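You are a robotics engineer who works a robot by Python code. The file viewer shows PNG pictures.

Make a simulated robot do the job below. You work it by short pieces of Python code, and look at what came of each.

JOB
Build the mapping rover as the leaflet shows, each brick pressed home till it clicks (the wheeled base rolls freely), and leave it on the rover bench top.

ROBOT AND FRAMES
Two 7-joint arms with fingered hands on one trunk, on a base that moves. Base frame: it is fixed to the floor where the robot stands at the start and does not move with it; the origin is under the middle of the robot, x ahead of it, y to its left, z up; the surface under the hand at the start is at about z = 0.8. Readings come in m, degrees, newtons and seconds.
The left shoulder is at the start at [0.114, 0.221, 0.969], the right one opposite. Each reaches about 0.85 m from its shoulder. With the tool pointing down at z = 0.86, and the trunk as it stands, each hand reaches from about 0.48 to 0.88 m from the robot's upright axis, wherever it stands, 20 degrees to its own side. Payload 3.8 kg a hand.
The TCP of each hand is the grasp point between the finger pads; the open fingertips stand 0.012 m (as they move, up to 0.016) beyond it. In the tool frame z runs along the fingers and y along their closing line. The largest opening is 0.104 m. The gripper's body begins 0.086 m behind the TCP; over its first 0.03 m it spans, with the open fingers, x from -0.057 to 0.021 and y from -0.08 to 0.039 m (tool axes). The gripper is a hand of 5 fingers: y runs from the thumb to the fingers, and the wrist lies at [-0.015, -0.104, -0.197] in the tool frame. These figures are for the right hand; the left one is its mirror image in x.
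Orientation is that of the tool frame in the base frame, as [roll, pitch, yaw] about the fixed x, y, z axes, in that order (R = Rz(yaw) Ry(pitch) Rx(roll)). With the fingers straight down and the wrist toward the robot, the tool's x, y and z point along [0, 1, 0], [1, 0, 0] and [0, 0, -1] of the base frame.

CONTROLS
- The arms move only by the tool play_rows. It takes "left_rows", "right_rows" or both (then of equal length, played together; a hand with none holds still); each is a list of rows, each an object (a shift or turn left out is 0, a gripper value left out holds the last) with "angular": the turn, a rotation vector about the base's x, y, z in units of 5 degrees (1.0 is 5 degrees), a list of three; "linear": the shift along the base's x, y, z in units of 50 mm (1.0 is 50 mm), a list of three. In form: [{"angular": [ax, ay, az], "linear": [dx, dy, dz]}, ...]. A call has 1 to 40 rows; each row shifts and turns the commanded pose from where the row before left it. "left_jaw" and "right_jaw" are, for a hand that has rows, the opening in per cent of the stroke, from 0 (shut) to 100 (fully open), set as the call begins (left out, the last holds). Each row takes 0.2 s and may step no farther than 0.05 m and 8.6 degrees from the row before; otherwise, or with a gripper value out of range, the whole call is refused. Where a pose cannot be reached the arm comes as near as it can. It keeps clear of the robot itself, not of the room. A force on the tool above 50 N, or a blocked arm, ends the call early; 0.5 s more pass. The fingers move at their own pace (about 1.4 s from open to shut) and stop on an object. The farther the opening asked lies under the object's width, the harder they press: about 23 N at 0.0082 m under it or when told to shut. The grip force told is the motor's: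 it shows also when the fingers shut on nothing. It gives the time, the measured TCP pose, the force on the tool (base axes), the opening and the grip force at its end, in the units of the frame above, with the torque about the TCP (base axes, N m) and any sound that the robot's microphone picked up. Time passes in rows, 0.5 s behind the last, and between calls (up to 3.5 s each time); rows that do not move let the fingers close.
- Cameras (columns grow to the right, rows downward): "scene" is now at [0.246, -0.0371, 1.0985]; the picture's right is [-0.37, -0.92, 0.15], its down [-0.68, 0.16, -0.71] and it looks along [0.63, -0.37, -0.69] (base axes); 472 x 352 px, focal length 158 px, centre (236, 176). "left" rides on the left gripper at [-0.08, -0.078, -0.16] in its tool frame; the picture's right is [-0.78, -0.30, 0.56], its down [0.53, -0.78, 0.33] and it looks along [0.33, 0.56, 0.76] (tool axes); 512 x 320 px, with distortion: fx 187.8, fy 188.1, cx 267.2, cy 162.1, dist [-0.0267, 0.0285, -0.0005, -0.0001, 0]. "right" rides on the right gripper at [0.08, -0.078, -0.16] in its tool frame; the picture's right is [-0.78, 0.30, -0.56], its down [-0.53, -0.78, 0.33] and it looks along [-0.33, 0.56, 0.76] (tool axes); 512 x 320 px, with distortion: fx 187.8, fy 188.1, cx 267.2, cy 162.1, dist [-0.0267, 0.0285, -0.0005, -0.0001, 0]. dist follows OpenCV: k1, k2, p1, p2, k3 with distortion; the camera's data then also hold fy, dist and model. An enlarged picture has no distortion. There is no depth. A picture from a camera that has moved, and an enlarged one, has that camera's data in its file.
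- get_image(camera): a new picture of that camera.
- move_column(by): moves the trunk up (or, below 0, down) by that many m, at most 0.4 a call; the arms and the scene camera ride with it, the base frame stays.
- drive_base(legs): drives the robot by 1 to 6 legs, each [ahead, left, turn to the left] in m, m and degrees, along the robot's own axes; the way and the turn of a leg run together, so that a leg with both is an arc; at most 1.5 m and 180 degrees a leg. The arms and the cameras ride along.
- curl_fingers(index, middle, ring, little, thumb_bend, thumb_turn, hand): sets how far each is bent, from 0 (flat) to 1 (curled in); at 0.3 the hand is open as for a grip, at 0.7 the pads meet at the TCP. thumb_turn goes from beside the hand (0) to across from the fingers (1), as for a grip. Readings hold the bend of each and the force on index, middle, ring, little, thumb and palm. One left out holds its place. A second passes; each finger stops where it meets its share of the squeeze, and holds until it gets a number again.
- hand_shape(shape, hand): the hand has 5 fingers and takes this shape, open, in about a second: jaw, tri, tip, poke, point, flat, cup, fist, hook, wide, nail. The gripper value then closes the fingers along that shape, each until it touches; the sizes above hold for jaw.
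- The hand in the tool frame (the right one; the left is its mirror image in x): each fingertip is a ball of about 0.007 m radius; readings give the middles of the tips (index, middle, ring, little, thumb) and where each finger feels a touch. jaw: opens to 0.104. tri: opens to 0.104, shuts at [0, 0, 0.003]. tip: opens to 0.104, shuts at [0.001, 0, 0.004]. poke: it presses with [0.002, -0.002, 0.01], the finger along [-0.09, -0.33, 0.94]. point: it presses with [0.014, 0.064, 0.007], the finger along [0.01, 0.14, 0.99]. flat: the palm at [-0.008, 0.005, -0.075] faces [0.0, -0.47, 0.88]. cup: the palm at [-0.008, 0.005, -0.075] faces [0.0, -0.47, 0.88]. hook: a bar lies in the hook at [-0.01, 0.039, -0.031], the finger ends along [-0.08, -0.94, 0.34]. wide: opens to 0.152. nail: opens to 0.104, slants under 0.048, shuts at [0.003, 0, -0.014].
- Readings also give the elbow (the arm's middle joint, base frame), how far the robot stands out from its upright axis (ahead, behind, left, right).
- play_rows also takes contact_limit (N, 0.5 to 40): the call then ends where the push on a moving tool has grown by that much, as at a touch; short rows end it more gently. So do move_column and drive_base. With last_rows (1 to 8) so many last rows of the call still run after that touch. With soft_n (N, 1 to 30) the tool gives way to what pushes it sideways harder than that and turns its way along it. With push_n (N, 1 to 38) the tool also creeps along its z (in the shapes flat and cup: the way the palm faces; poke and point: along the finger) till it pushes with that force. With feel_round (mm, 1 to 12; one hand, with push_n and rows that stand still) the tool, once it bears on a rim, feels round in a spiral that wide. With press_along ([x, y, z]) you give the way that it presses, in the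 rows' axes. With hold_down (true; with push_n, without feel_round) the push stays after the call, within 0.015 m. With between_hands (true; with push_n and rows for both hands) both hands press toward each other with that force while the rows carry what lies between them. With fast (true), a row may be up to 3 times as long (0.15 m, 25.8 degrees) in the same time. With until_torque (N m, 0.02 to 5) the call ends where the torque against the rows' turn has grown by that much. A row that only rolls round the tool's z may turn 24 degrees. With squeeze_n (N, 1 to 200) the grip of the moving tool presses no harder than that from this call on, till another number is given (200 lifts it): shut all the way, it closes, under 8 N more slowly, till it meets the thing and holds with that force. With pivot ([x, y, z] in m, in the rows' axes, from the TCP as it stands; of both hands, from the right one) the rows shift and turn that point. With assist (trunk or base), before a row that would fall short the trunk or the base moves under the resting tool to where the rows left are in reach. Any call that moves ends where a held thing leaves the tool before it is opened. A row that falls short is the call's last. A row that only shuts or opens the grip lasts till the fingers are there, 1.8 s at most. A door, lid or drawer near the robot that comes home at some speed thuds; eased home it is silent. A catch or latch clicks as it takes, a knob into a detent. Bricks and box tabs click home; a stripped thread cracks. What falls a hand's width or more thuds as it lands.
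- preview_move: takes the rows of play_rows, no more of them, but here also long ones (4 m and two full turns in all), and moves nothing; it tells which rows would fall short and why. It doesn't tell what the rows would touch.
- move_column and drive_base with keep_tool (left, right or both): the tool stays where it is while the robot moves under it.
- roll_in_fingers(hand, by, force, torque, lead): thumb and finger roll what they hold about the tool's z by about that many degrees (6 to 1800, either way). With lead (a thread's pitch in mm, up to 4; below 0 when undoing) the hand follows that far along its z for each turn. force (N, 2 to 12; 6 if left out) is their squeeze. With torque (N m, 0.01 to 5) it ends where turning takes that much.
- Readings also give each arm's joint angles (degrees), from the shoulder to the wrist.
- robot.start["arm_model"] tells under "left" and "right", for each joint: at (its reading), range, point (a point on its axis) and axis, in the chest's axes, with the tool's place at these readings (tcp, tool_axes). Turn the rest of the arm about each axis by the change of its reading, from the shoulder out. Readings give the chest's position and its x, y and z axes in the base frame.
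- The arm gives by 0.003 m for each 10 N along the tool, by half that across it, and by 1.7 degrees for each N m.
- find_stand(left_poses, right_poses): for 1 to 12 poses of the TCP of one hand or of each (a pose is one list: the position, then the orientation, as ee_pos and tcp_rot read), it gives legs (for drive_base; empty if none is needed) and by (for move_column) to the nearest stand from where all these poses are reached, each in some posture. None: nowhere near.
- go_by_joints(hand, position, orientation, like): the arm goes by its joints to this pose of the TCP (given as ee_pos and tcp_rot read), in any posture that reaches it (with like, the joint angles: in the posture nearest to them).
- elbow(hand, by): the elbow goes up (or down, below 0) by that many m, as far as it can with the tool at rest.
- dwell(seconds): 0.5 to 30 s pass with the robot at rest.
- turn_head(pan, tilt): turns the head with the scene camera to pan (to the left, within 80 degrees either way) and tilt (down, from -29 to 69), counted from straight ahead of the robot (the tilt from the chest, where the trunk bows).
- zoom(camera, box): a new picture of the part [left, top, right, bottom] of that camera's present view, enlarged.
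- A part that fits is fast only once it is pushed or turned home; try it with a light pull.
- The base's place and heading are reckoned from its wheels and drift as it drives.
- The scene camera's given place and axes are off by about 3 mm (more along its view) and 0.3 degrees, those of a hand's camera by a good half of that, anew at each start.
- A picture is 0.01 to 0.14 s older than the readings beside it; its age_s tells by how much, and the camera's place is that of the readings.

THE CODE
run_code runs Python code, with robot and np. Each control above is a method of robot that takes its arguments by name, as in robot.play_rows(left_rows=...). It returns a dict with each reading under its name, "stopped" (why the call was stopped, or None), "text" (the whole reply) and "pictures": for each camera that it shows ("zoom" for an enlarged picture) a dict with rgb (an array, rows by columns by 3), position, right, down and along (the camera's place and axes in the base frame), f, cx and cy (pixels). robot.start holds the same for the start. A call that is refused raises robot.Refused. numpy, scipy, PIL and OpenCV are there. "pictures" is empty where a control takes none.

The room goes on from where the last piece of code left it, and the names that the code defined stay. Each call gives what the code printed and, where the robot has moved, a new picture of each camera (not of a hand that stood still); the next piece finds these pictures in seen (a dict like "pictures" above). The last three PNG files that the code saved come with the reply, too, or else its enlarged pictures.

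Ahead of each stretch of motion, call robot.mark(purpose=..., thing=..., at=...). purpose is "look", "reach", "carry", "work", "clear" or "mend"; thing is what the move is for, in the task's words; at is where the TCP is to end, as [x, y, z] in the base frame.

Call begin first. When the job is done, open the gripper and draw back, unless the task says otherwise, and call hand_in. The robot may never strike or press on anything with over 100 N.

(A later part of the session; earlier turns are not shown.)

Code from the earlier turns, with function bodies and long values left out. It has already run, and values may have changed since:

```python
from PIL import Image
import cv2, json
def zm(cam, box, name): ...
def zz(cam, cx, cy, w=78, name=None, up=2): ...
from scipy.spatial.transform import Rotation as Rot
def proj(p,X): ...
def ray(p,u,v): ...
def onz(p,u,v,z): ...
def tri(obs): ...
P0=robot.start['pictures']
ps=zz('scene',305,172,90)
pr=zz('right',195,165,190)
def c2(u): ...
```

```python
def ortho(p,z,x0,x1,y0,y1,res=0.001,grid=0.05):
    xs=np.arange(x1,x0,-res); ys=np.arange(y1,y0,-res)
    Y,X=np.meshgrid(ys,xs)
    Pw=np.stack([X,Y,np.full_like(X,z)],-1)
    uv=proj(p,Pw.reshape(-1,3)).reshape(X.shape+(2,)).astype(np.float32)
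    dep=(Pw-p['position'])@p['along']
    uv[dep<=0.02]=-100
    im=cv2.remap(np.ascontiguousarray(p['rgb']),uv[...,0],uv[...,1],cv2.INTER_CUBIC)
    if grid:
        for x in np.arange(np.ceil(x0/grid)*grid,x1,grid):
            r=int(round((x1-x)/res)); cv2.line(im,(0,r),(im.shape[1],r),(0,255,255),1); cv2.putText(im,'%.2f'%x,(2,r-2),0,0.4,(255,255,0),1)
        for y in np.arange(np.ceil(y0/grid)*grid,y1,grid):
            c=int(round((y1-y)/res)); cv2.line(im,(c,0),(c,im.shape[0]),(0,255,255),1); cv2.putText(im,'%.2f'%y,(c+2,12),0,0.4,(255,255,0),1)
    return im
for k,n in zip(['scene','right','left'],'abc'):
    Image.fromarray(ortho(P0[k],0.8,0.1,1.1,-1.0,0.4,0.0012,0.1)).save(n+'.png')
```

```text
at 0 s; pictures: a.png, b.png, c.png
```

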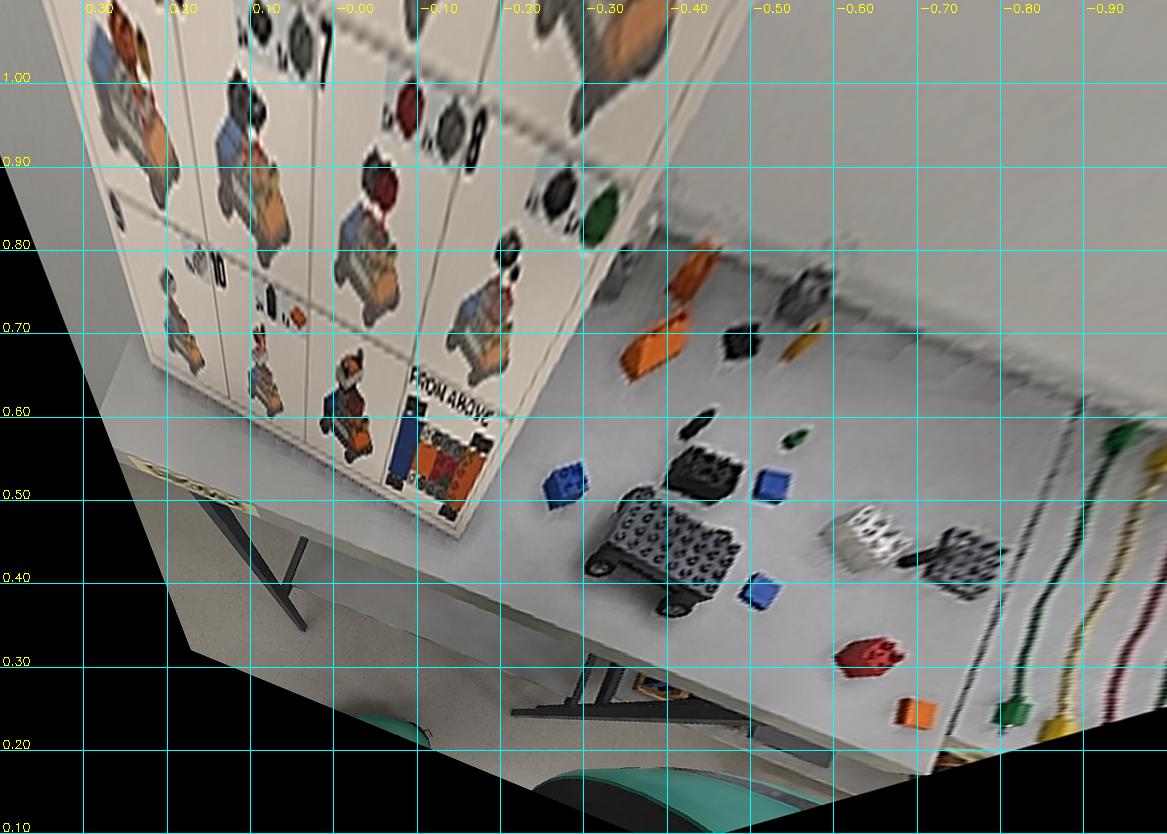

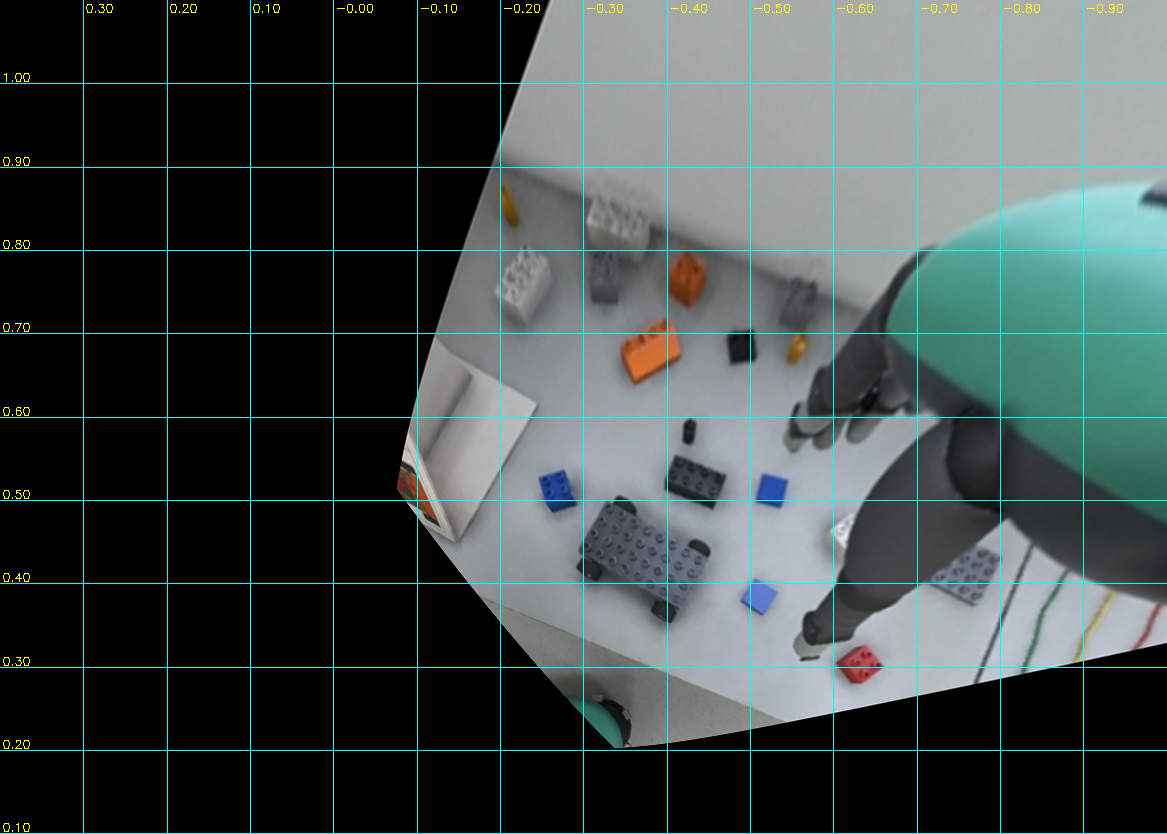

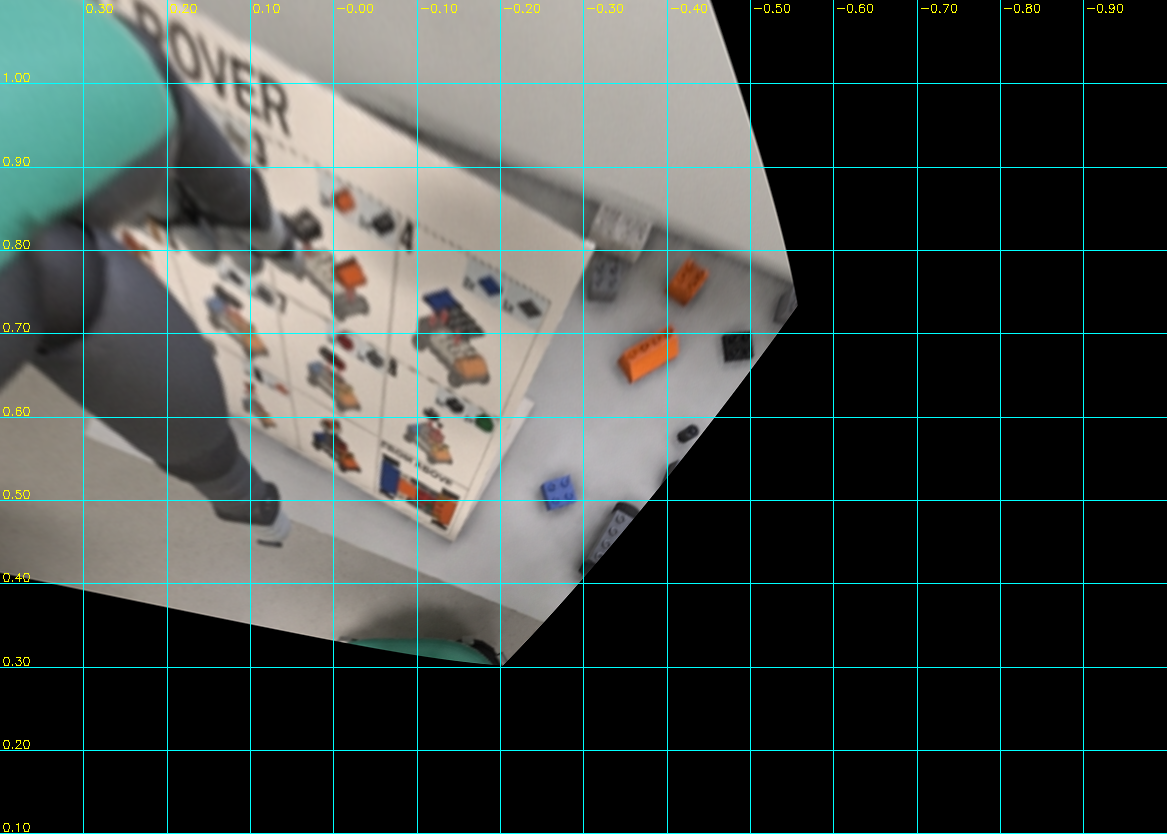

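```python
AM=robot.start['arm_model']
def fk_chest(h,q,frames=False):
    m=AM[h]; T=np.eye(4); pts=[]
    for i in range(7):
        a=np.array(m['axis'][i],float);a/=np.linalg.norm(a);p=np.array(m['point'][i],float)
        pts.append(T[:3,:3]@p+T[:3,3])
        R=Rot.from_rotvec(a*np.radians(q[i]-m['at'][i])).as_matrix()
        Ti=np.eye(4);Ti[:3,:3]=R;Ti[:3,3]=p-R@p
        T=T@Ti
    pos=T[:3,:3]@np.array(m['tcp'])+T[:3,3]
    R=T[:3,:3]@np.array(m['tool_axes']).T
    return (pos,R,np.array(pts)) if frames else (pos,R)
def chest(r): return np.array(r['chest position']),np.array(r['chest axes']).T
cp,cR=chest(robot.start)
for h in ['left','right']:
    p,R,pts=fk_chest(h,robot.start[h+'_joint angles'],True)
    print(h,cp+cR@p,robot.start[h+'_ee_pos']); print(cp+pts@cR.T)
# leaflet corners
pl=P0['left'];psc=P0['scene'];prr=P0['right']
print('TR',tri([(psc,256,54),(pl,364,75)]))
print('BR',tri([(psc,229,198),(pl,386,226)]))
print('TL',tri([(psc,42,9),(pl,173,132)]))
zz('scene',380,60,180,'a.png'); zz('scene',60,205,120,'b.png'); zz('scene',250,260,300,'c.png')
```

```text
left [ 0.491  -0.0736  1.0964] [0.492, -0.0721, 1.0959]
[[ 0.1136  0.1513  0.9692]
 [ 0.1136  0.2203  0.9692]
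 [ 0.1915  0.227   1.0089]
 [ 0.3686  0.2168  1.1147]
 [ 0.3926  0.1325  1.1797]
 [ 0.3868 -0.059   1.2939]
 [ 0.4199 -0.0589  1.2498]]
right [ 0.365  -0.472   0.9909] [0.3663, -0.4699, 0.991]
[[ 0.1137 -0.1528  0.9693]
 [ 0.1137 -0.2219  0.9693]
 [ 0.1072 -0.3044  0.9406]
 [ 0.1062 -0.5065  0.898 ]
 [ 0.1587 -0.5201  0.9926]
 [ 0.2605 -0.4871  1.1881]
 [ 0.2936 -0.487   1.1442]]
TR (array([ 0.5801, -0.2206,  1.0617]), [0.00020632420590103204, 0.00020632420590111064])
BR (array([ 0.4486, -0.1455,  0.8075]), [0.002990869992488363, 0.0029908699924883118])
TL (array([0.7919, 0.1398, 1.0623]), [8.147796860481051e-06, 8.14779686022124e-06])
Traceback (most recent call last):
  File "code10", line 24, in <module>
    zz('scene',380,60,180,'a.png'); zz('scene',60,205,120,'b.png'); zz('scene',250,260,300,'c.png')
    ~~^^^^^^^^^^^^^^^^^^^^^^^^^^^^
  File "code2", line 6, in zz
    r = robot.zoom(camera=cam, box=box)
Refused: -7.118644067796609 is not a number from 0 to 352
at 0 s; pictures: none, as the robot has not moved
```

```python
def zz(cam, cx, cy, w=78, name=None, up=2):
    W,H = (472,352) if cam=='scene' else (512,320)
    h = w*H/W
    cx=min(max(cx,w/2),W-w/2); cy=min(max(cy,h/2),H-h/2)
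    box=[float(max(0,cx-w/2)),float(max(0,cy-h/2)),float(min(W,cx+w/2)),float(min(H,cy+h/2))]
    r = robot.zoom(camera=cam, box=box)
    p = r['pictures']['zoom']
    if name:
        im=Image.fromarray(p['rgb'])
        im=im.resize((im.width*up,im.height*up),Image.LANCZOS); im.save(name)
    return p
pa=zz('scene',360,60,220,'a.png'); pb=zz('right',400,100,230,'b.png'); zz('scene',200,250,400,'c.png')
```

```text
at 0 s; pictures: a.png, b.png, c.png
```

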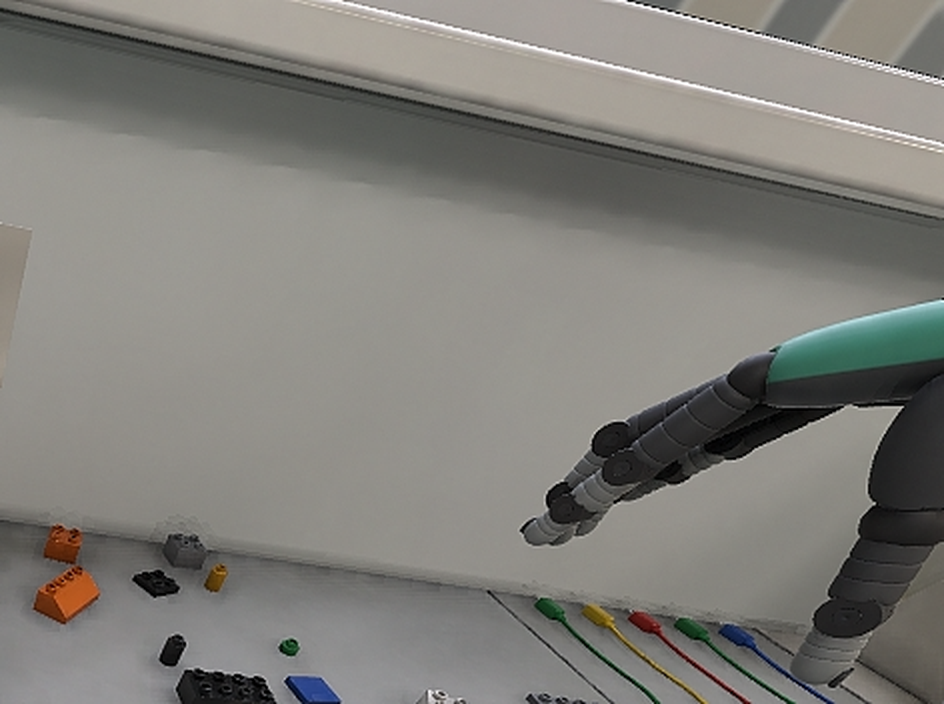

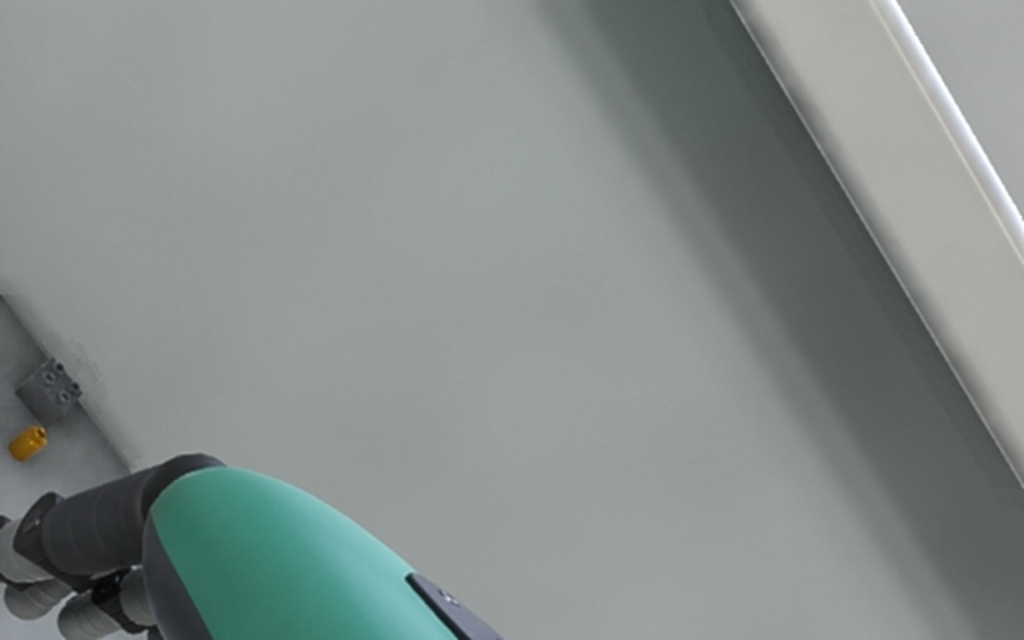

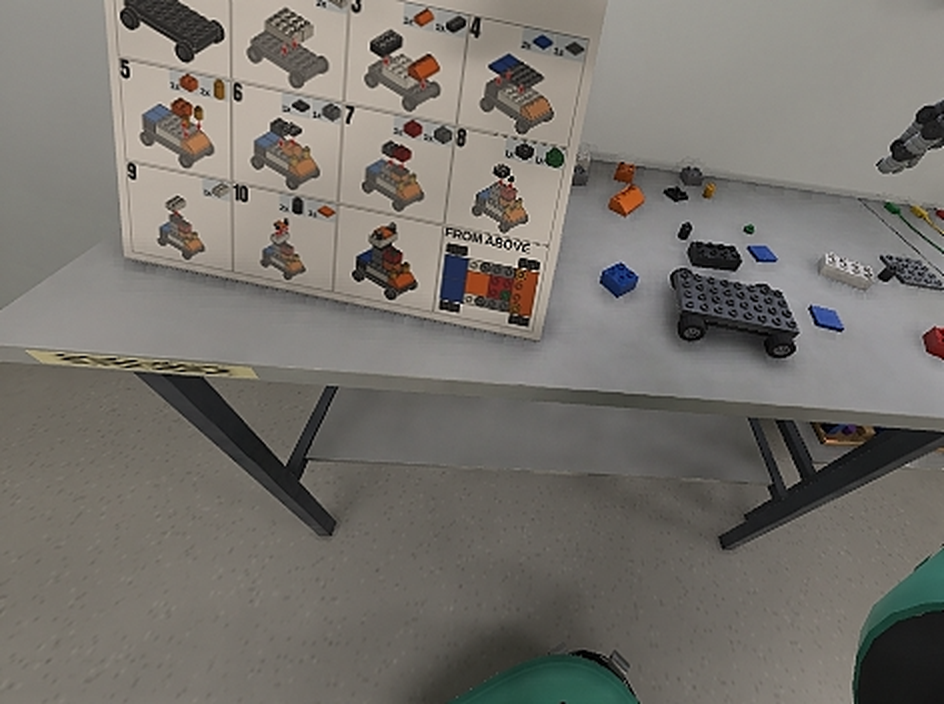

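```python
def Rt(psi,tilt_y=0,tilt_x=0):
    # tool y at heading psi, z down; then turned about its own y and x
    R=Rot.from_euler('xyz',[180,0,psi+90],degrees=True).as_matrix()
    return R@Rot.from_euler('y',tilt_y,degrees=True).as_matrix()@Rot.from_euler('x',tilt_x,degrees=True).as_matrix()
def eul(R): return Rot.from_matrix(R).as_euler('xyz',degrees=True)
def pose6(p,R): return [float(v) for v in list(p)+list(eul(R))]
print(Rt(0))
rov=[0.425,-0.373]
poses=[pose6(rov+[0.84],Rt(-30)),pose6(rov+[0.84],Rt(60)),pose6(rov+[0.97],Rt(-30)),pose6(rov+[0.97],Rt(60))]
r=robot.find_stand(right_poses=poses);print(r['text'])
poses+= [pose6([0.755,-0.325,0.81],Rt(0)),pose6([0.725,-0.555,0.81],Rt(0)),pose6([0.245,-0.7,0.8],Rt(0)),pose6([0.42,-0.755,0.8],Rt(-20))]
r=robot.find_stand(right_poses=poses);print(r['text'])
poses+= [pose6([0.835,-0.215,0.81],Rt(20)),pose6([0.745,-0.23,0.81],Rt(40))]
r=robot.find_stand(right_poses=poses);print(r['text'])
print({k:v for k,v in r.items() if k!='text'})
# ledge: line through two rays of each camera
def plane(p,a,b):
    o,d1=ray(p,c2(a[0]),c2(a[1]));o,d2=ray(p,c2(b[0]),c2(b[1]));n=np.cross(d1,d2);n/=np.linalg.norm(n);return n,n@o
n1,d1=plane(pa,(0,10),(940,213)); n2,d2=plane(pb,(728,0),(1023,490))
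print(n1,d1,n2,d2)
```

```text
[[ 0.  1.  0.]
 [ 1. -0. -0.]
 [ 0.  0. -1.]]
legs: []
by: 0.0
legs: [[0.0, -0.225, 0.0]]
by: 0.0
legs: None
by: None
{'stopped': None, 'legs': None, 'by': None, 'pictures': {}}
[ 0.0633 -0.031  -0.9975] -1.0790449591201965 [-0.0043  0.0003 -1.    ] -1.1529586441715494
at 0 s; pictures: scene
```

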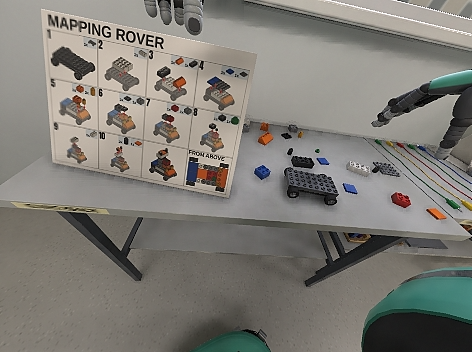

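```python
import time
def fkJ(h,q):
    m=AM[h]; Rr=np.eye(3); t=np.zeros(3); pts=[];axs=[]
    for i in range(7):
        a=AX[h][i];p=PT[h][i]
        pts.append(Rr@p+t);axs.append(Rr@a)
        th=np.radians(q[i]-m['at'][i]);K=KK[h][i]
        R=np.eye(3)+np.sin(th)*K+(1-np.cos(th))*(K@K)
        t=t+Rr@(p-R@p);Rr=Rr@R
    pos=Rr@TC[h]+t; R=Rr@TA[h]
    pts=np.array(pts);axs=np.array(axs)
    J=np.vstack([np.cross(axs,pos-pts).T,axs.T])
    return pos,R,J,pts
AX={h:[np.array(a)/np.linalg.norm(a) for a in AM[h]['axis']] for h in AM}
PT={h:[np.array(a,float) for a in AM[h]['point']] for h in AM}
KK={h:[np.array([[0,-a[2],a[1]],[a[2],0,-a[0]],[-a[1],a[0],0]]) for a in AX[h]] for h in AM}
TC={h:np.array(AM[h]['tcp']) for h in AM}
TA={h:Rot.from_matrix(np.array(AM[h]['tool_axes']).T).as_matrix() for h in AM}
LIM={h:np.array(AM[h]['range'],float) for h in AM}
def ik(h,p,R,q0,cp,cR,it=60):
    pc=cR.T@(np.asarray(p)-cp);Rc=cR.T@R
    q=np.array(q0,float);lo,hi=LIM[h].T;mid=(lo+hi)/2;half=(hi-lo)/2
    for k in range(it):
        pos,Rn,J,pts=fkJ(h,q)
        e=np.r_[pc-pos,0.3*cv2.Rodrigues(Rc@Rn.T)[0].ravel()]
        J=J.copy();J[3:]*=0.3
        Ji=J.T@np.linalg.inv(J@J.T+1e-4*np.eye(6))
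        g=-((q-mid)/half)**5*0.5*(k<it-10)
        dq=Ji@e+(np.eye(7)-Ji@J)@g
        dq*=min(1,0.3/np.abs(dq).max())
        q=np.clip(q+np.degrees(dq),lo,hi)
    pos,Rn,J,pts=fkJ(h,q)
    err=np.linalg.norm(np.r_[pc-pos,0.3*cv2.Rodrigues(Rc@Rn.T)[0].ravel()])
    return q,err,float(np.min(np.minimum(q-lo,hi-q))),cp+pts@cR.T
q0=np.array(robot.start['right_joint angles'])
# robot-frame map: feasible yaws
for dz in [0,0.15]:
  print('dz',dz)
  for (x,y,z) in [(0.40,-0.15,0.84),(0.46,-0.15,0.84),(0.46,-0.15,0.97),(0.53,-0.15,0.84),(0.53,-0.15,0.97),(0.46,-0.3,0.84),(0.46,-0.3,0.97),(0.75,-0.2,0.81),(0.8,-0.2,0.81),(0.8,0.0,0.81),(0.45,-0.5,0.81),(0.6,-0.5,0.81)]:
    s=''
    for psi in [-90,-60,-30,0,30,60,90,120]:
        q,err,mg,pts=ik('right',[x,y,z],Rt(psi),[30,40,60,90,60,-60,0],cp+[0,0,dz],cR)
        s+=' %4d:%s'%(psi,('%3d/%.2f'%(mg,pts[3][2]) if err<0.002 else '   --   '))
    print((x,y,z),s)
```

```text
dz 0
(0.4, -0.15, 0.84)   -90:   --     -60:  5/1.11  -30:   --       0:   --      30:   --      60:  1/0.94   90: 12/0.93  120: 23/0.94
(0.46, -0.15, 0.84)   -90:   --     -60:   --     -30:  6/1.04    0:  1/0.99   30:  4/0.95   60: 13/0.93   90: 25/0.93  120: 23/0.95
(0.46, -0.15, 0.97)   -90:   --     -60:  0/1.15  -30:  5/1.10    0: 14/1.14   30: 16/1.10   60: 24/1.07   90: 23/0.98  120: 12/1.00
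(0.53, -0.15, 0.84)   -90:   --     -60:   --     -30: 16/1.03    0: 15/0.98   30: 19/0.95   60: 28/0.93   90: 32/0.93  120: 19/0.96
(0.53, -0.15, 0.97)   -90:   --     -60:  2/1.14  -30:  9/1.09    0: 20/1.04   30: 29/1.01   60: 30/0.99   90: 21/1.00  120:  8/1.02
(0.46, -0.3, 0.84)   -90:   --     -60:  1/1.00  -30:  2/0.97    0:  3/0.93   30: 11/0.91   60: 23/0.93   90: 25/0.95  120: 12/0.96
(0.46, -0.3, 0.97)   -90:   --     -60:   --     -30: 14/1.13    0: 15/1.06   30: 23/1.00   60: 32/1.02   90: 21/1.04  120:  0/1.01
(0.75, -0.2, 0.81)   -90:   --     -60:  8/0.90  -30: 27/0.94    0: 40/0.93   30: 44/0.92   60: 34/0.94   90:   --     120:   --   
(0.8, -0.2, 0.81)   -90:   --     -60:   --     -30: 32/0.94    0: 43/0.93   30: 35/0.94   60:   --      90:   --     120:   --   
(0.8, 0.0, 0.81)   -90:   --     -60:   --     -30:   --       0: 14/0.97   30:  8/0.99   60:   --      90:   --     120:   --   
(0.45, -0.5, 0.81)   -90:  2/0.96  -60: 16/0.91  -30: 18/0.88    0: 27/0.86   30: 31/0.88   60: 22/0.92   90: 11/0.96  120:   --   
(0.6, -0.5, 0.81)   -90: 15/0.84  -60: 23/0.95  -30: 39/0.94    0: 47/0.93   30: 38/0.92   60: 22/0.95   90:   --     120:   --   
dz 0.15
(0.4, -0.15, 0.84)   -90:   --     -60:  4/0.85  -30:   --       0:   --      30:   --      60:  2/1.02   90: 13/1.02  120: 23/1.03
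(0.46, -0.15, 0.84)   -90:   --     -60:  3/0.84  -30:  6/0.83    0:  2/0.97   30:  5/0.99   60: 14/1.00   90: 26/1.01  120: 32/1.03
(0.46, -0.15, 0.97)   -90:   --     -60:   --     -30:  5/1.18    0:  0/1.13   30:  3/1.09   60: 12/1.07   90: 24/1.07  120: 24/1.09
(0.53, -0.15, 0.84)   -90:   --     -60:  3/0.85  -30: 10/0.84    0: 16/0.99   30: 19/0.99   60: 29/0.99   90: 41/1.01  120: 28/1.04
(0.53, -0.15, 0.97)   -90:   --     -60:   --     -30: 16/1.17    0: 14/1.12   30: 18/1.08   60: 28/1.07   90: 33/1.07  120: 20/1.10
(0.46, -0.3, 0.84)   -90:  2/0.85  -60:  8/0.83  -30:  2/1.05    0:  4/1.01   30: 12/0.99   60: 24/1.02   90: 35/1.04  120: 24/1.06
(0.46, -0.3, 0.97)   -90:   --     -60:  2/1.14  -30:  1/1.11    0:  2/1.07   30: 11/1.05   60: 22/1.07   90: 27/1.09  120: 13/1.11
(0.75, -0.2, 0.81)   -90:   --     -60: 23/0.99  -30: 34/0.97    0: 48/0.97   30: 49/0.98   60: 29/1.03   90:   --     120:   --   
(0.8, -0.2, 0.81)   -90:   --     -60:   --     -30: 32/1.01    0: 39/1.00   30: 26/1.03   60:   --      90:   --     120:   --   
(0.8, 0.0, 0.81)   -90:   --     -60:   --     -30:   --       0:   --      30:   --      60:   --      90:   --     120:   --   
(0.45, -0.5, 0.81)   -90: 17/0.84  -60: 21/0.97  -30: 22/0.95    0: 30/0.95   30: 43/0.98   60: 34/1.02   90: 23/1.06  120: 12/1.07
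(0.6, -0.5, 0.81)   -90: 21/0.91  -60: 24/0.90  -30: 47/0.98    0: 55/0.99   30: 47/0.99   60: 30/1.02   90:   --     120:   --
at 0 s; pictures: none, as the robot has not moved
```

```python
lib=r'''
import numpy as np, cv2
from scipy.spatial.transform import Rotation as Rot
from scipy.optimize import least_squares
from scipy.ndimage import map_coordinates
from PIL import Image
G=dict(P=0.016,ro=0.0048,ri=0.003,hs=0.0036,HB=0.0192,HP=0.0064,gap=0.0002,deck=0.0096,lip=0.0034)
def T_(p,R=None):
    T=np.eye(4);T[:3,3]=p
    if R is not None:T[:3,:3]=R
    return T
def Rz(a): return Rot.from_euler('z',a,degrees=True).as_matrix()
def Txy(x,y,z,yaw): return T_([x,y,z],Rz(yaw))
def ap(T,X): return np.asarray(X)@T[:3,:3].T+T[:3,3]
def inv(T): return np.linalg.inv(T)
def model(kind):
    # origin: middle of the underside (base: middle of the deck's top)
    t,nx,ny=kind; P=G['P']; a=nx*P/2-G['gap']/2; b=ny*P/2-G['gap']/2
    h={'brick':G['HB'],'slope':G['HB'],'round':G['HB'],'base':0}.get(t,G['HP']); z0=-G['deck'] if t=='base' else 0
    studs=[] if t=='tile' else [((i-(nx-1)/2)*P,(j-(ny-1)/2)*P) for i in range(nx) for j in range(ny) if not(t=='slope' and i==1)]
    segs=[];cyl=[];planes=None
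    if t in('round','rplate'): cyl.append((0,0,a,0,h,False))
    else:
        prof=[(-a,z0),(a,z0),(a,h),(-a,h)] if t!='slope' else [(-a,0),(a,0),(a,G['lip']),(0,h),(-a,h)]
        planes=[((0,1,0),b),((0,-1,0),b)]
        for k in range(len(prof)):
            (x1,z1),(x2,z2)=prof[k],prof[(k+1)%len(prof)]
            segs+=[((x1,-b,z1),(x2,-b,z2)),((x1,b,z1),(x2,b,z2)),((x1,-b,z1),(x1,b,z1))]
            n=np.array([z2-z1,0,-(x2-x1)]);n=n/np.linalg.norm(n);planes.append((n,n@[x1,0,z1]))
    for (x,y) in studs: cyl.append((x,y,G['ro'],h,h+G['hs'],True))
    return dict(segs=segs,cyl=cyl,planes=planes,h=h)
def hit(M,T,X,C):
    # is the way from X (N,3) to C blocked by this part
    Ti=inv(T);x=ap(Ti,X);d=ap(Ti,C)-x;d/=np.linalg.norm(d,axis=1)[:,None];out=np.zeros(len(X),bool);e=0.00015
    if M['planes']:
        lo=np.full(len(X),0.0003);hi=np.full(len(X),9.)
        for n,c in M['planes']:
            n=np.array(n,float);dn=d@n;dn=np.where(abs(dn)<1e-9,1e-9,dn);tt=(c-e-x@n)/dn
            lo=np.where(dn<0,np.maximum(lo,tt),lo);hi=np.where(dn>0,np.minimum(hi,tt),hi)
        out|=lo<hi
    for (cx,cy,r,z0,z1,_) in M['cyl']:
        q=x[:,:2]-[cx,cy];A=(d[:,:2]**2).sum(1)+1e-12;B=(q*d[:,:2]).sum(1);D=B*B-A*((q*q).sum(1)-(r-e)**2);s=np.sqrt(np.maximum(D,0))
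        dz=np.where(abs(d[:,2])<1e-9,1e-9,d[:,2]);ta=(z0-x[:,2])/dz;tb=(z1-e-x[:,2])/dz
        lo=np.maximum(np.maximum((-B-s)/A,np.minimum(ta,tb)),0.0003);hi=np.minimum((-B+s)/A,np.maximum(ta,tb))
        out|=(D>0)&(lo<hi)
    return out
def hitcap(caps,X,C):
    out=np.zeros(len(X),bool);d=C-X;L=np.linalg.norm(d,axis=1);d=d/L[:,None]
    for a,b,r in caps:
        a=np.array(a);b=np.array(b)
        for s in np.linspace(0,1,max(2,int(np.linalg.norm(b-a)/0.004))):
            v=a+(b-a)*s-X;t=np.clip((v*d).sum(1),0,L);out|=np.linalg.norm(v-d*t[:,None],axis=1)<r
    return out
def samples(M,Cl,step=0.0015,nc=20):
    X=[];D=[];K=[]
    for a,b in M['segs']:
        a=np.array(a,float);b=np.array(b,float);L=np.linalg.norm(b-a);n=max(2,int(L/step))
        for s in (np.arange(n)+0.5)/n:
            if min(s,1-s)*L>0.0007: X.append(a+(b-a)*s);D.append((b-a)/L);K.append(0 if max(a[2],b[2])>min(q[2] for sg in M['segs'] for q in sg)+1e-6 else 4)
    for (cx,cy,r,z0,z1,hollow) in M['cyl']:
        n=nc if hollow else 2*nc
        th=np.arange(n)*2*np.pi/n
        for rr,z,k in ([(r,z1,1),(G['ri'],z1,2),(r,z0,3)] if hollow else [(r,z1,0),(r,z0,4)]):
            for t in th: X.append([cx+rr*np.cos(t),cy+rr*np.sin(t),z]);D.append([-np.sin(t),np.cos(t),0]);K.append(k)
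        v=np.arctan2(Cl[1]-cy,Cl[0]-cx)
        for sg in(-1,1):
            for z in np.arange(z0+step/2+0.0003,z1-0.0005,step):
                X.append([cx+r*np.cos(v+sg*np.pi/2),cy+r*np.sin(v+sg*np.pi/2),z]);D.append([0,0,1]);K.append(3 if hollow else 0)
    return np.array(X,float),np.array(D,float),np.array(K)
def pj(p,X):
    d=np.asarray(X)-p['position'];z=d@p['along']
    return np.stack([p['f']*(d@p['right'])/z+p['cx']-0.5,p['f']*(d@p['down'])/z+p['cy']-0.5],-1)
def prep(p):
    if 'g' not in p:
        im=np.sqrt(p['rgb'].astype(np.float32)/255+0.01)
        p['g']=cv2.GaussianBlur(im,(0,0),0.8)
    return p['g']
def visible(kind,T,p,others=(),caps=(),kinds=(0,1,2,3,4)):
    M=model(kind);C=np.asarray(p['position']);X,D,K=samples(M,ap(inv(T),C))
    W=ap(T,X);uv=pj(p,W);H,Wd=p['rgb'].shape[:2]
    ok=(uv[:,0]>6)&(uv[:,0]<Wd-7)&(uv[:,1]>6)&(uv[:,1]<H-7)&np.isin(K,kinds)
    X,D,K,W=X[ok],D[ok],K[ok],W[ok]
    if len(X)==0: return X,D,K
    ok=~hit(M,T,W,C)
    for k2,T2 in others: ok&=~hit(model(k2),T2,W,C)
    if len(caps): ok&=~hitcap(caps,W,C)
    return X[ok],D[ok],K[ok]
def search(p,T,X,D,rng):
    g=prep(p);uv=pj(p,ap(T,X));tv=pj(p,ap(T,X+D*1e-4))-uv;tv/=np.linalg.norm(tv,axis=1)[:,None]+1e-12;n=np.stack([-tv[:,1],tv[:,0]],1)
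    s=np.arange(-rng-1,rng+1.01,0.5);pr=0
    for o in(-1,0,1):
        pts=uv[:,None]+n[:,None]*s[None,:,None]+tv[:,None]*o
        pr=pr+np.stack([map_coordinates(g[...,c],[pts[...,1],pts[...,0]],order=1,mode='nearest') for c in range(3)],-1)/3
    gr=np.linalg.norm(pr[:,2:]-pr[:,:-2],axis=2);s=s[1:-1]
    pk=(gr[:,1:-1]>=gr[:,:-2])&(gr[:,1:-1]>=gr[:,2:])
    sc=pk*np.minimum(gr[:,1:-1],0.08+0.2*gr[:,1:-1])*np.exp(-0.5*(s[1:-1]/(0.7*rng))**2)
    i=sc.argmax(1)+1;r=np.arange(len(X));a,b,c=gr[r,i-1],gr[r,i],gr[r,i+1]
    off=s[i]+0.5*np.clip(0.5*(a-c)/np.minimum(a-2*b+c,-1e-9),-0.5,0.5)
    w=np.clip((b-0.012)/0.04,0,1)*(sc.max(1)>0)
    return uv+n*off[:,None],n,w
def dT(T,x,dof):
    v=np.zeros(6);v[list(dof)]=x;T2=T.copy();T2[:3,3]+=v[:3]*1e-3;T2[:3,:3]=Rot.from_rotvec(np.radians(v[3:])).as_matrix()@T[:3,:3];return T2
def fit(parts,T,views,dof=(0,1,5),others=(),caps=(),rngs=(5,4,3,2,2,1.5),kinds=(0,1,2,3,4),prior=None):
    # parts: list of (kind, pose in the group's frame)
    if isinstance(parts[0],str): parts=[(parts,np.eye(4))]
    T0=T.copy()
    for rng in rngs:
        obs=[]
        for p in views:
            for i,(k,Tl) in enumerate(parts):
                oth=list(others)+[(k2,T@T2) for j,(k2,T2) in enumerate(parts) if j!=i]
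                X,D,K=visible(k,T@Tl,p,oth,caps,kinds)
                if len(X)<3: continue
                X=ap(Tl,X);D=D@Tl[:3,:3].T
                q,n,w=search(p,T,X,D,rng);w=w*np.where(K>=3,0.6,1);obs.append((p,X,q,n,w))
        def res(x):
            T2=dT(T,x,dof);r=[((pj(p,ap(T2,X))-q)*n).sum(1)*w for p,X,q,n,w in obs]
            if prior is not None:
                r.append(np.r_[(T2[:3,3]-T0[:3,3])*1e3,np.degrees(Rot.from_matrix(T2[:3,:3]@T0[:3,:3].T).as_rotvec())].repeat(10)*np.repeat(prior,10))
            return np.concatenate(r)
        s=least_squares(res,np.zeros(len(dof)),loss='cauchy',f_scale=max(0.5,rng/4),diff_step=None,max_nfev=12)
        T=dT(T,s.x,dof)
    info=[]
    for p in views:
        rr=[(((pj(p,ap(T,X))-q)*n).sum(1),w) for p2,X,q,n,w in obs if p2 is p]
        if rr:
            r=np.concatenate([a for a,b in rr]);w=np.concatenate([b for a,b in rr]);info.append((len(r),round(float(np.mean((abs(r)<0.8)&(w>0.2))),2)))
    return T,info,obs
def score(X,D,T,p):
    g=prep(p)
    if 'gx' not in p:
        b=cv2.GaussianBlur(g,(0,0),0.8);p['gx']=cv2.Sobel(b,-1,1,0)/8;p['gy']=cv2.Sobel(b,-1,0,1)/8
    uv=pj(p,ap(T,X));tv=pj(p,ap(T,X+D*1e-4))-uv;tv/=np.linalg.norm(tv,axis=1)[:,None]+1e-12
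    H,W=g.shape[:2];u=np.clip(np.round(uv[:,0]).astype(int),0,W-1);v=np.clip(np.round(uv[:,1]).astype(int),0,H-1)
    gx=p['gx'][v,u];gy=p['gy'][v,u]
    a=np.linalg.norm(-gx*tv[:,1:]+gy*tv[:,:1],axis=1);b=np.linalg.norm(gx*tv[:,:1]+gy*tv[:,1:],axis=1)
    return float(np.mean(np.sqrt(a)-np.sqrt(b)))
def coarse(parts,T,views,dxy=8,dyaw=10,others=(),caps=(),sxy=1.0,syaw=2.5):
    if isinstance(parts[0],str): parts=[(parts,np.eye(4))]
    best=(-9,T)
    for ya in np.arange(-dyaw,dyaw+1e-6,syaw):
        T1=dT(T,[ya],(5,));vs=[]
        for p in views:
            XX=[];DD=[]
            for i,(k,Tl) in enumerate(parts):
                X,D,K=visible(k,T1@Tl,p,list(others)+[(k2,T1@T2) for j,(k2,T2) in enumerate(parts) if j!=i],caps)
                if len(X): XX.append(ap(Tl,X));DD.append(D@Tl[:3,:3].T)
            if XX:
                X=np.vstack(XX);D=np.vstack(DD);st=max(1,len(X)//400);vs.append((p,X[::st],D[::st]))
        for dx in np.arange(-dxy,dxy+1e-6,sxy):
            for dy in np.arange(-dxy,dxy+1e-6,sxy):
                T2=T1.copy();T2[0,3]+=dx*1e-3;T2[1,3]+=dy*1e-3
                s=sum(score(X,D,T2,p) for p,X,D in vs)
                if s>best[0]: best=(s,T2)
    return best[1],best[0]
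def overlay(p,items,up=2,caps=(),gain=1.0):
    im=cv2.resize((255*(p['rgb']/255.)**(1/gain)).astype(np.uint8),None,fx=up,fy=up,interpolation=cv2.INTER_CUBIC)
    for i,(k,T) in enumerate(items):
        X,D,K=visible(k,T,p,[it for j,it in enumerate(items) if j!=i],caps)
        if len(X)==0: continue
        for u,v in (pj(p,ap(T,X))+0.5)*up-0.5: cv2.circle(im,(int(round(u)),int(round(v))),1 if up>=2 else 0,(0,255,0) if i else (255,0,255),-1)
    return im
def desc(T):
    e=Rot.from_matrix(T[:3,:3]).as_euler('xyz',degrees=True);return '[%.4f %.4f %.4f] rpy[%.2f %.2f %.2f]'%(*T[:3,3],*e)
'''
open('bl.py','w').write(lib); exec(lib)
def zat(cam,X,size,p0=None,minw=None):
    # enlarged picture round the point X, about size m across
    p0=p0 or CUR[cam]; u,v=proj(p0,X); W,H=(472,352) if cam=='scene' else (512,320)
    pts=proj(p0,np.array(X)+size/2*np.array([p0['right'],-p0['right'],p0['down'],-p0['down']]))
    w=max(np.ptp(pts[:,0]),np.ptp(pts[:,1])*W/H*0.75,W/6)
    p=dict(zz(cam,u,v,min(w,W))); p['cam']=cam; return p
CUR=dict(P0)
BASE=('base',8,4)
vs=[zat('scene',[0.425,-0.373,0.828],0.17),zat('right',[0.425,-0.373,0.828],0.17)]
T0=Txy(0.425,-0.373,0.8286,60.3)
res=[]
for p in vs:
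    T,s=coarse(BASE,T0,[p],4,2,syaw=1)
    T,info,obs=fit(BASE,T,[p],dof=range(6),kinds=(1,2));print(desc(T),info,p['f']);res.append(T)
Image.fromarray(overlay(vs[0],[(BASE,res[0])],3,gain=1.5)).save('a.png');Image.fromarray(overlay(vs[1],[(BASE,res[1])],3,gain=1.5)).save('b.png')
```

```text
[0.4261 -0.3731 0.8297] rpy[0.13 0.10 60.50] [(1280, 0.8)] 948.5
[0.4219 -0.3737 0.8328] rpy[0.16 0.10 60.23] [(1260, 0.8)] 789.7
at 0 s; pictures: a.png, b.png
```

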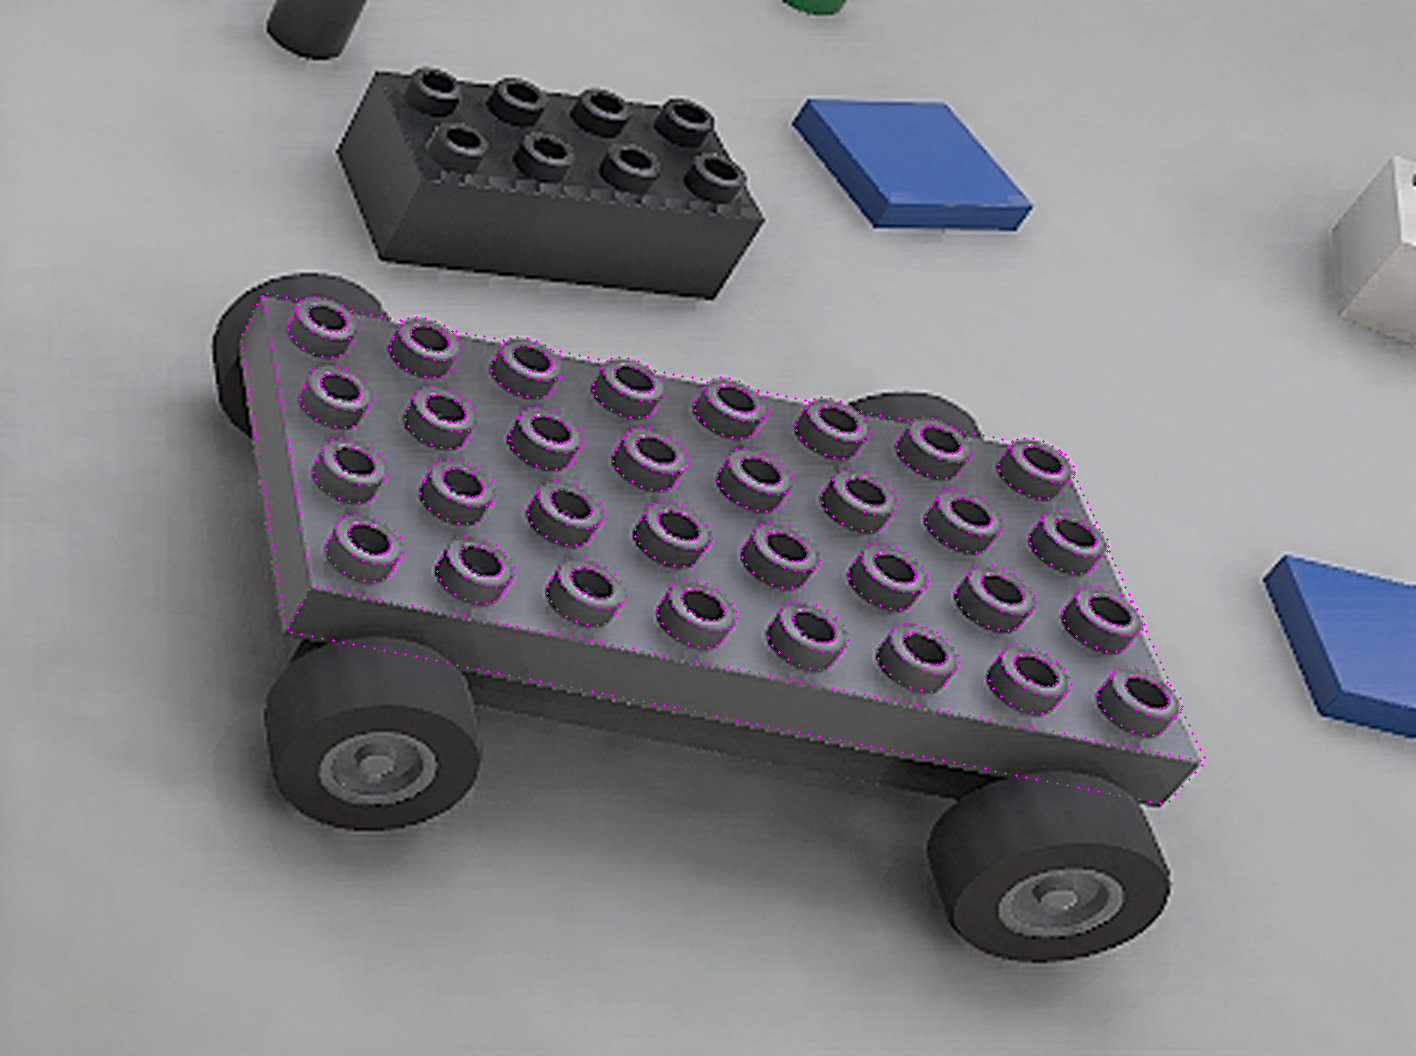

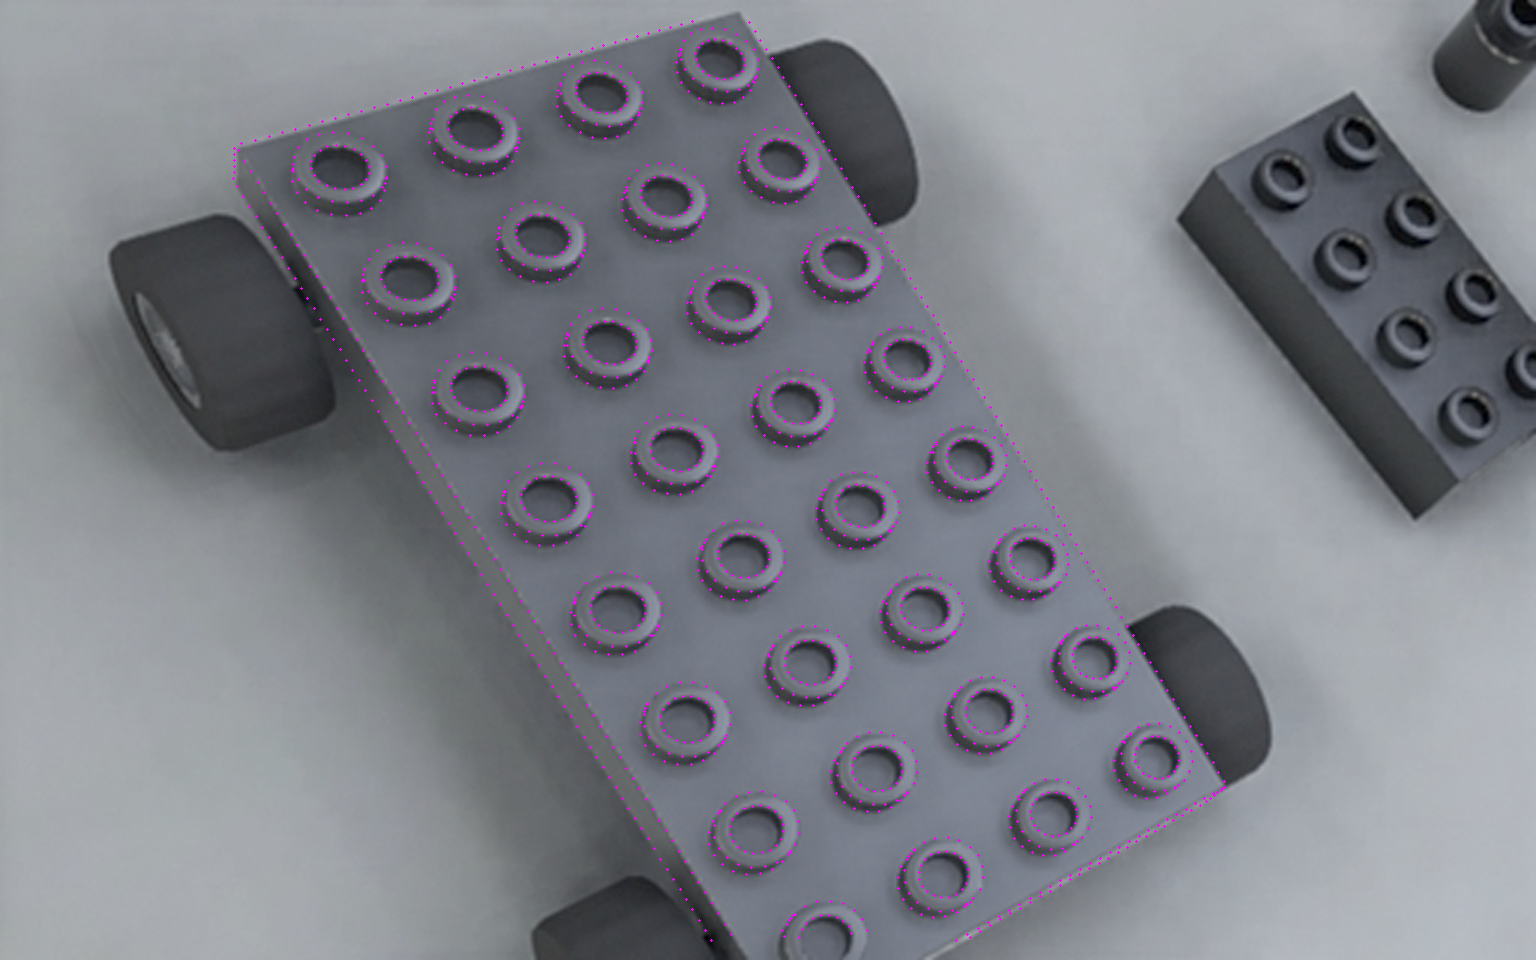

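```python
def cost(obs,T):
    r=np.concatenate([((pj(p,ap(T,X))-q)*n).sum(1) for p,X,q,n,w in obs]);w=np.concatenate([o[4] for o in obs])
    return float(np.sum(w*np.exp(-0.5*(r/0.5)**2))/len(r))
def ev():
    c=0
    for i,p in enumerate(vs):
        T,info,obs=fit(BASE,res[i],[p],dof=range(6),rngs=(3,2,1.5));c+=cost(obs,T)
    return c
for key,vals in [('hs',[.0036,.004,.0044,.0046,.005]),('ro',[.0044,.0046,.0047,.0048]),('ri',[.0026,.0028,.003,.0032]),('gap',[0,.0002,.0004,.0008]),('deck',[.009,.0096,.0102]),('hs',[.004,.0042,.0044,.0046,.0048])]:
    cs=[]
    for v in vals: G[key]=v;cs.append(ev())
    G[key]=vals[int(np.argmax(cs))];print(key,np.array(cs),G[key])
for i,p in enumerate(vs):
    T,info,obs=fit(BASE,res[i],[p],dof=range(6));res[i]=T;print(desc(T),info)
Image.fromarray(overlay(vs[0],[(BASE,res[0])],3,gain=1.5)).save('a.png')
```

```text
hs [1.0135 1.1176 1.1076 1.0375 0.9287] 0.004
ro [1.1162 1.201  1.1829 1.1176] 0.0046
ri [1.0259 1.1972 1.201  0.992 ] 0.003
gap [1.1757 1.201  1.2111 1.1842] 0.0004
deck [1.196  1.2111 1.2238] 0.0102
hs [1.2238 1.2492 1.2293 1.1494 1.0795] 0.0042
[0.4260 -0.3728 0.8292] rpy[0.11 0.05 60.53] [(2124, 0.9)]
[0.4219 -0.3737 0.8320] rpy[-0.05 0.09 60.23] [(2081, 0.82)]
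at 0 s; pictures: a.png
```

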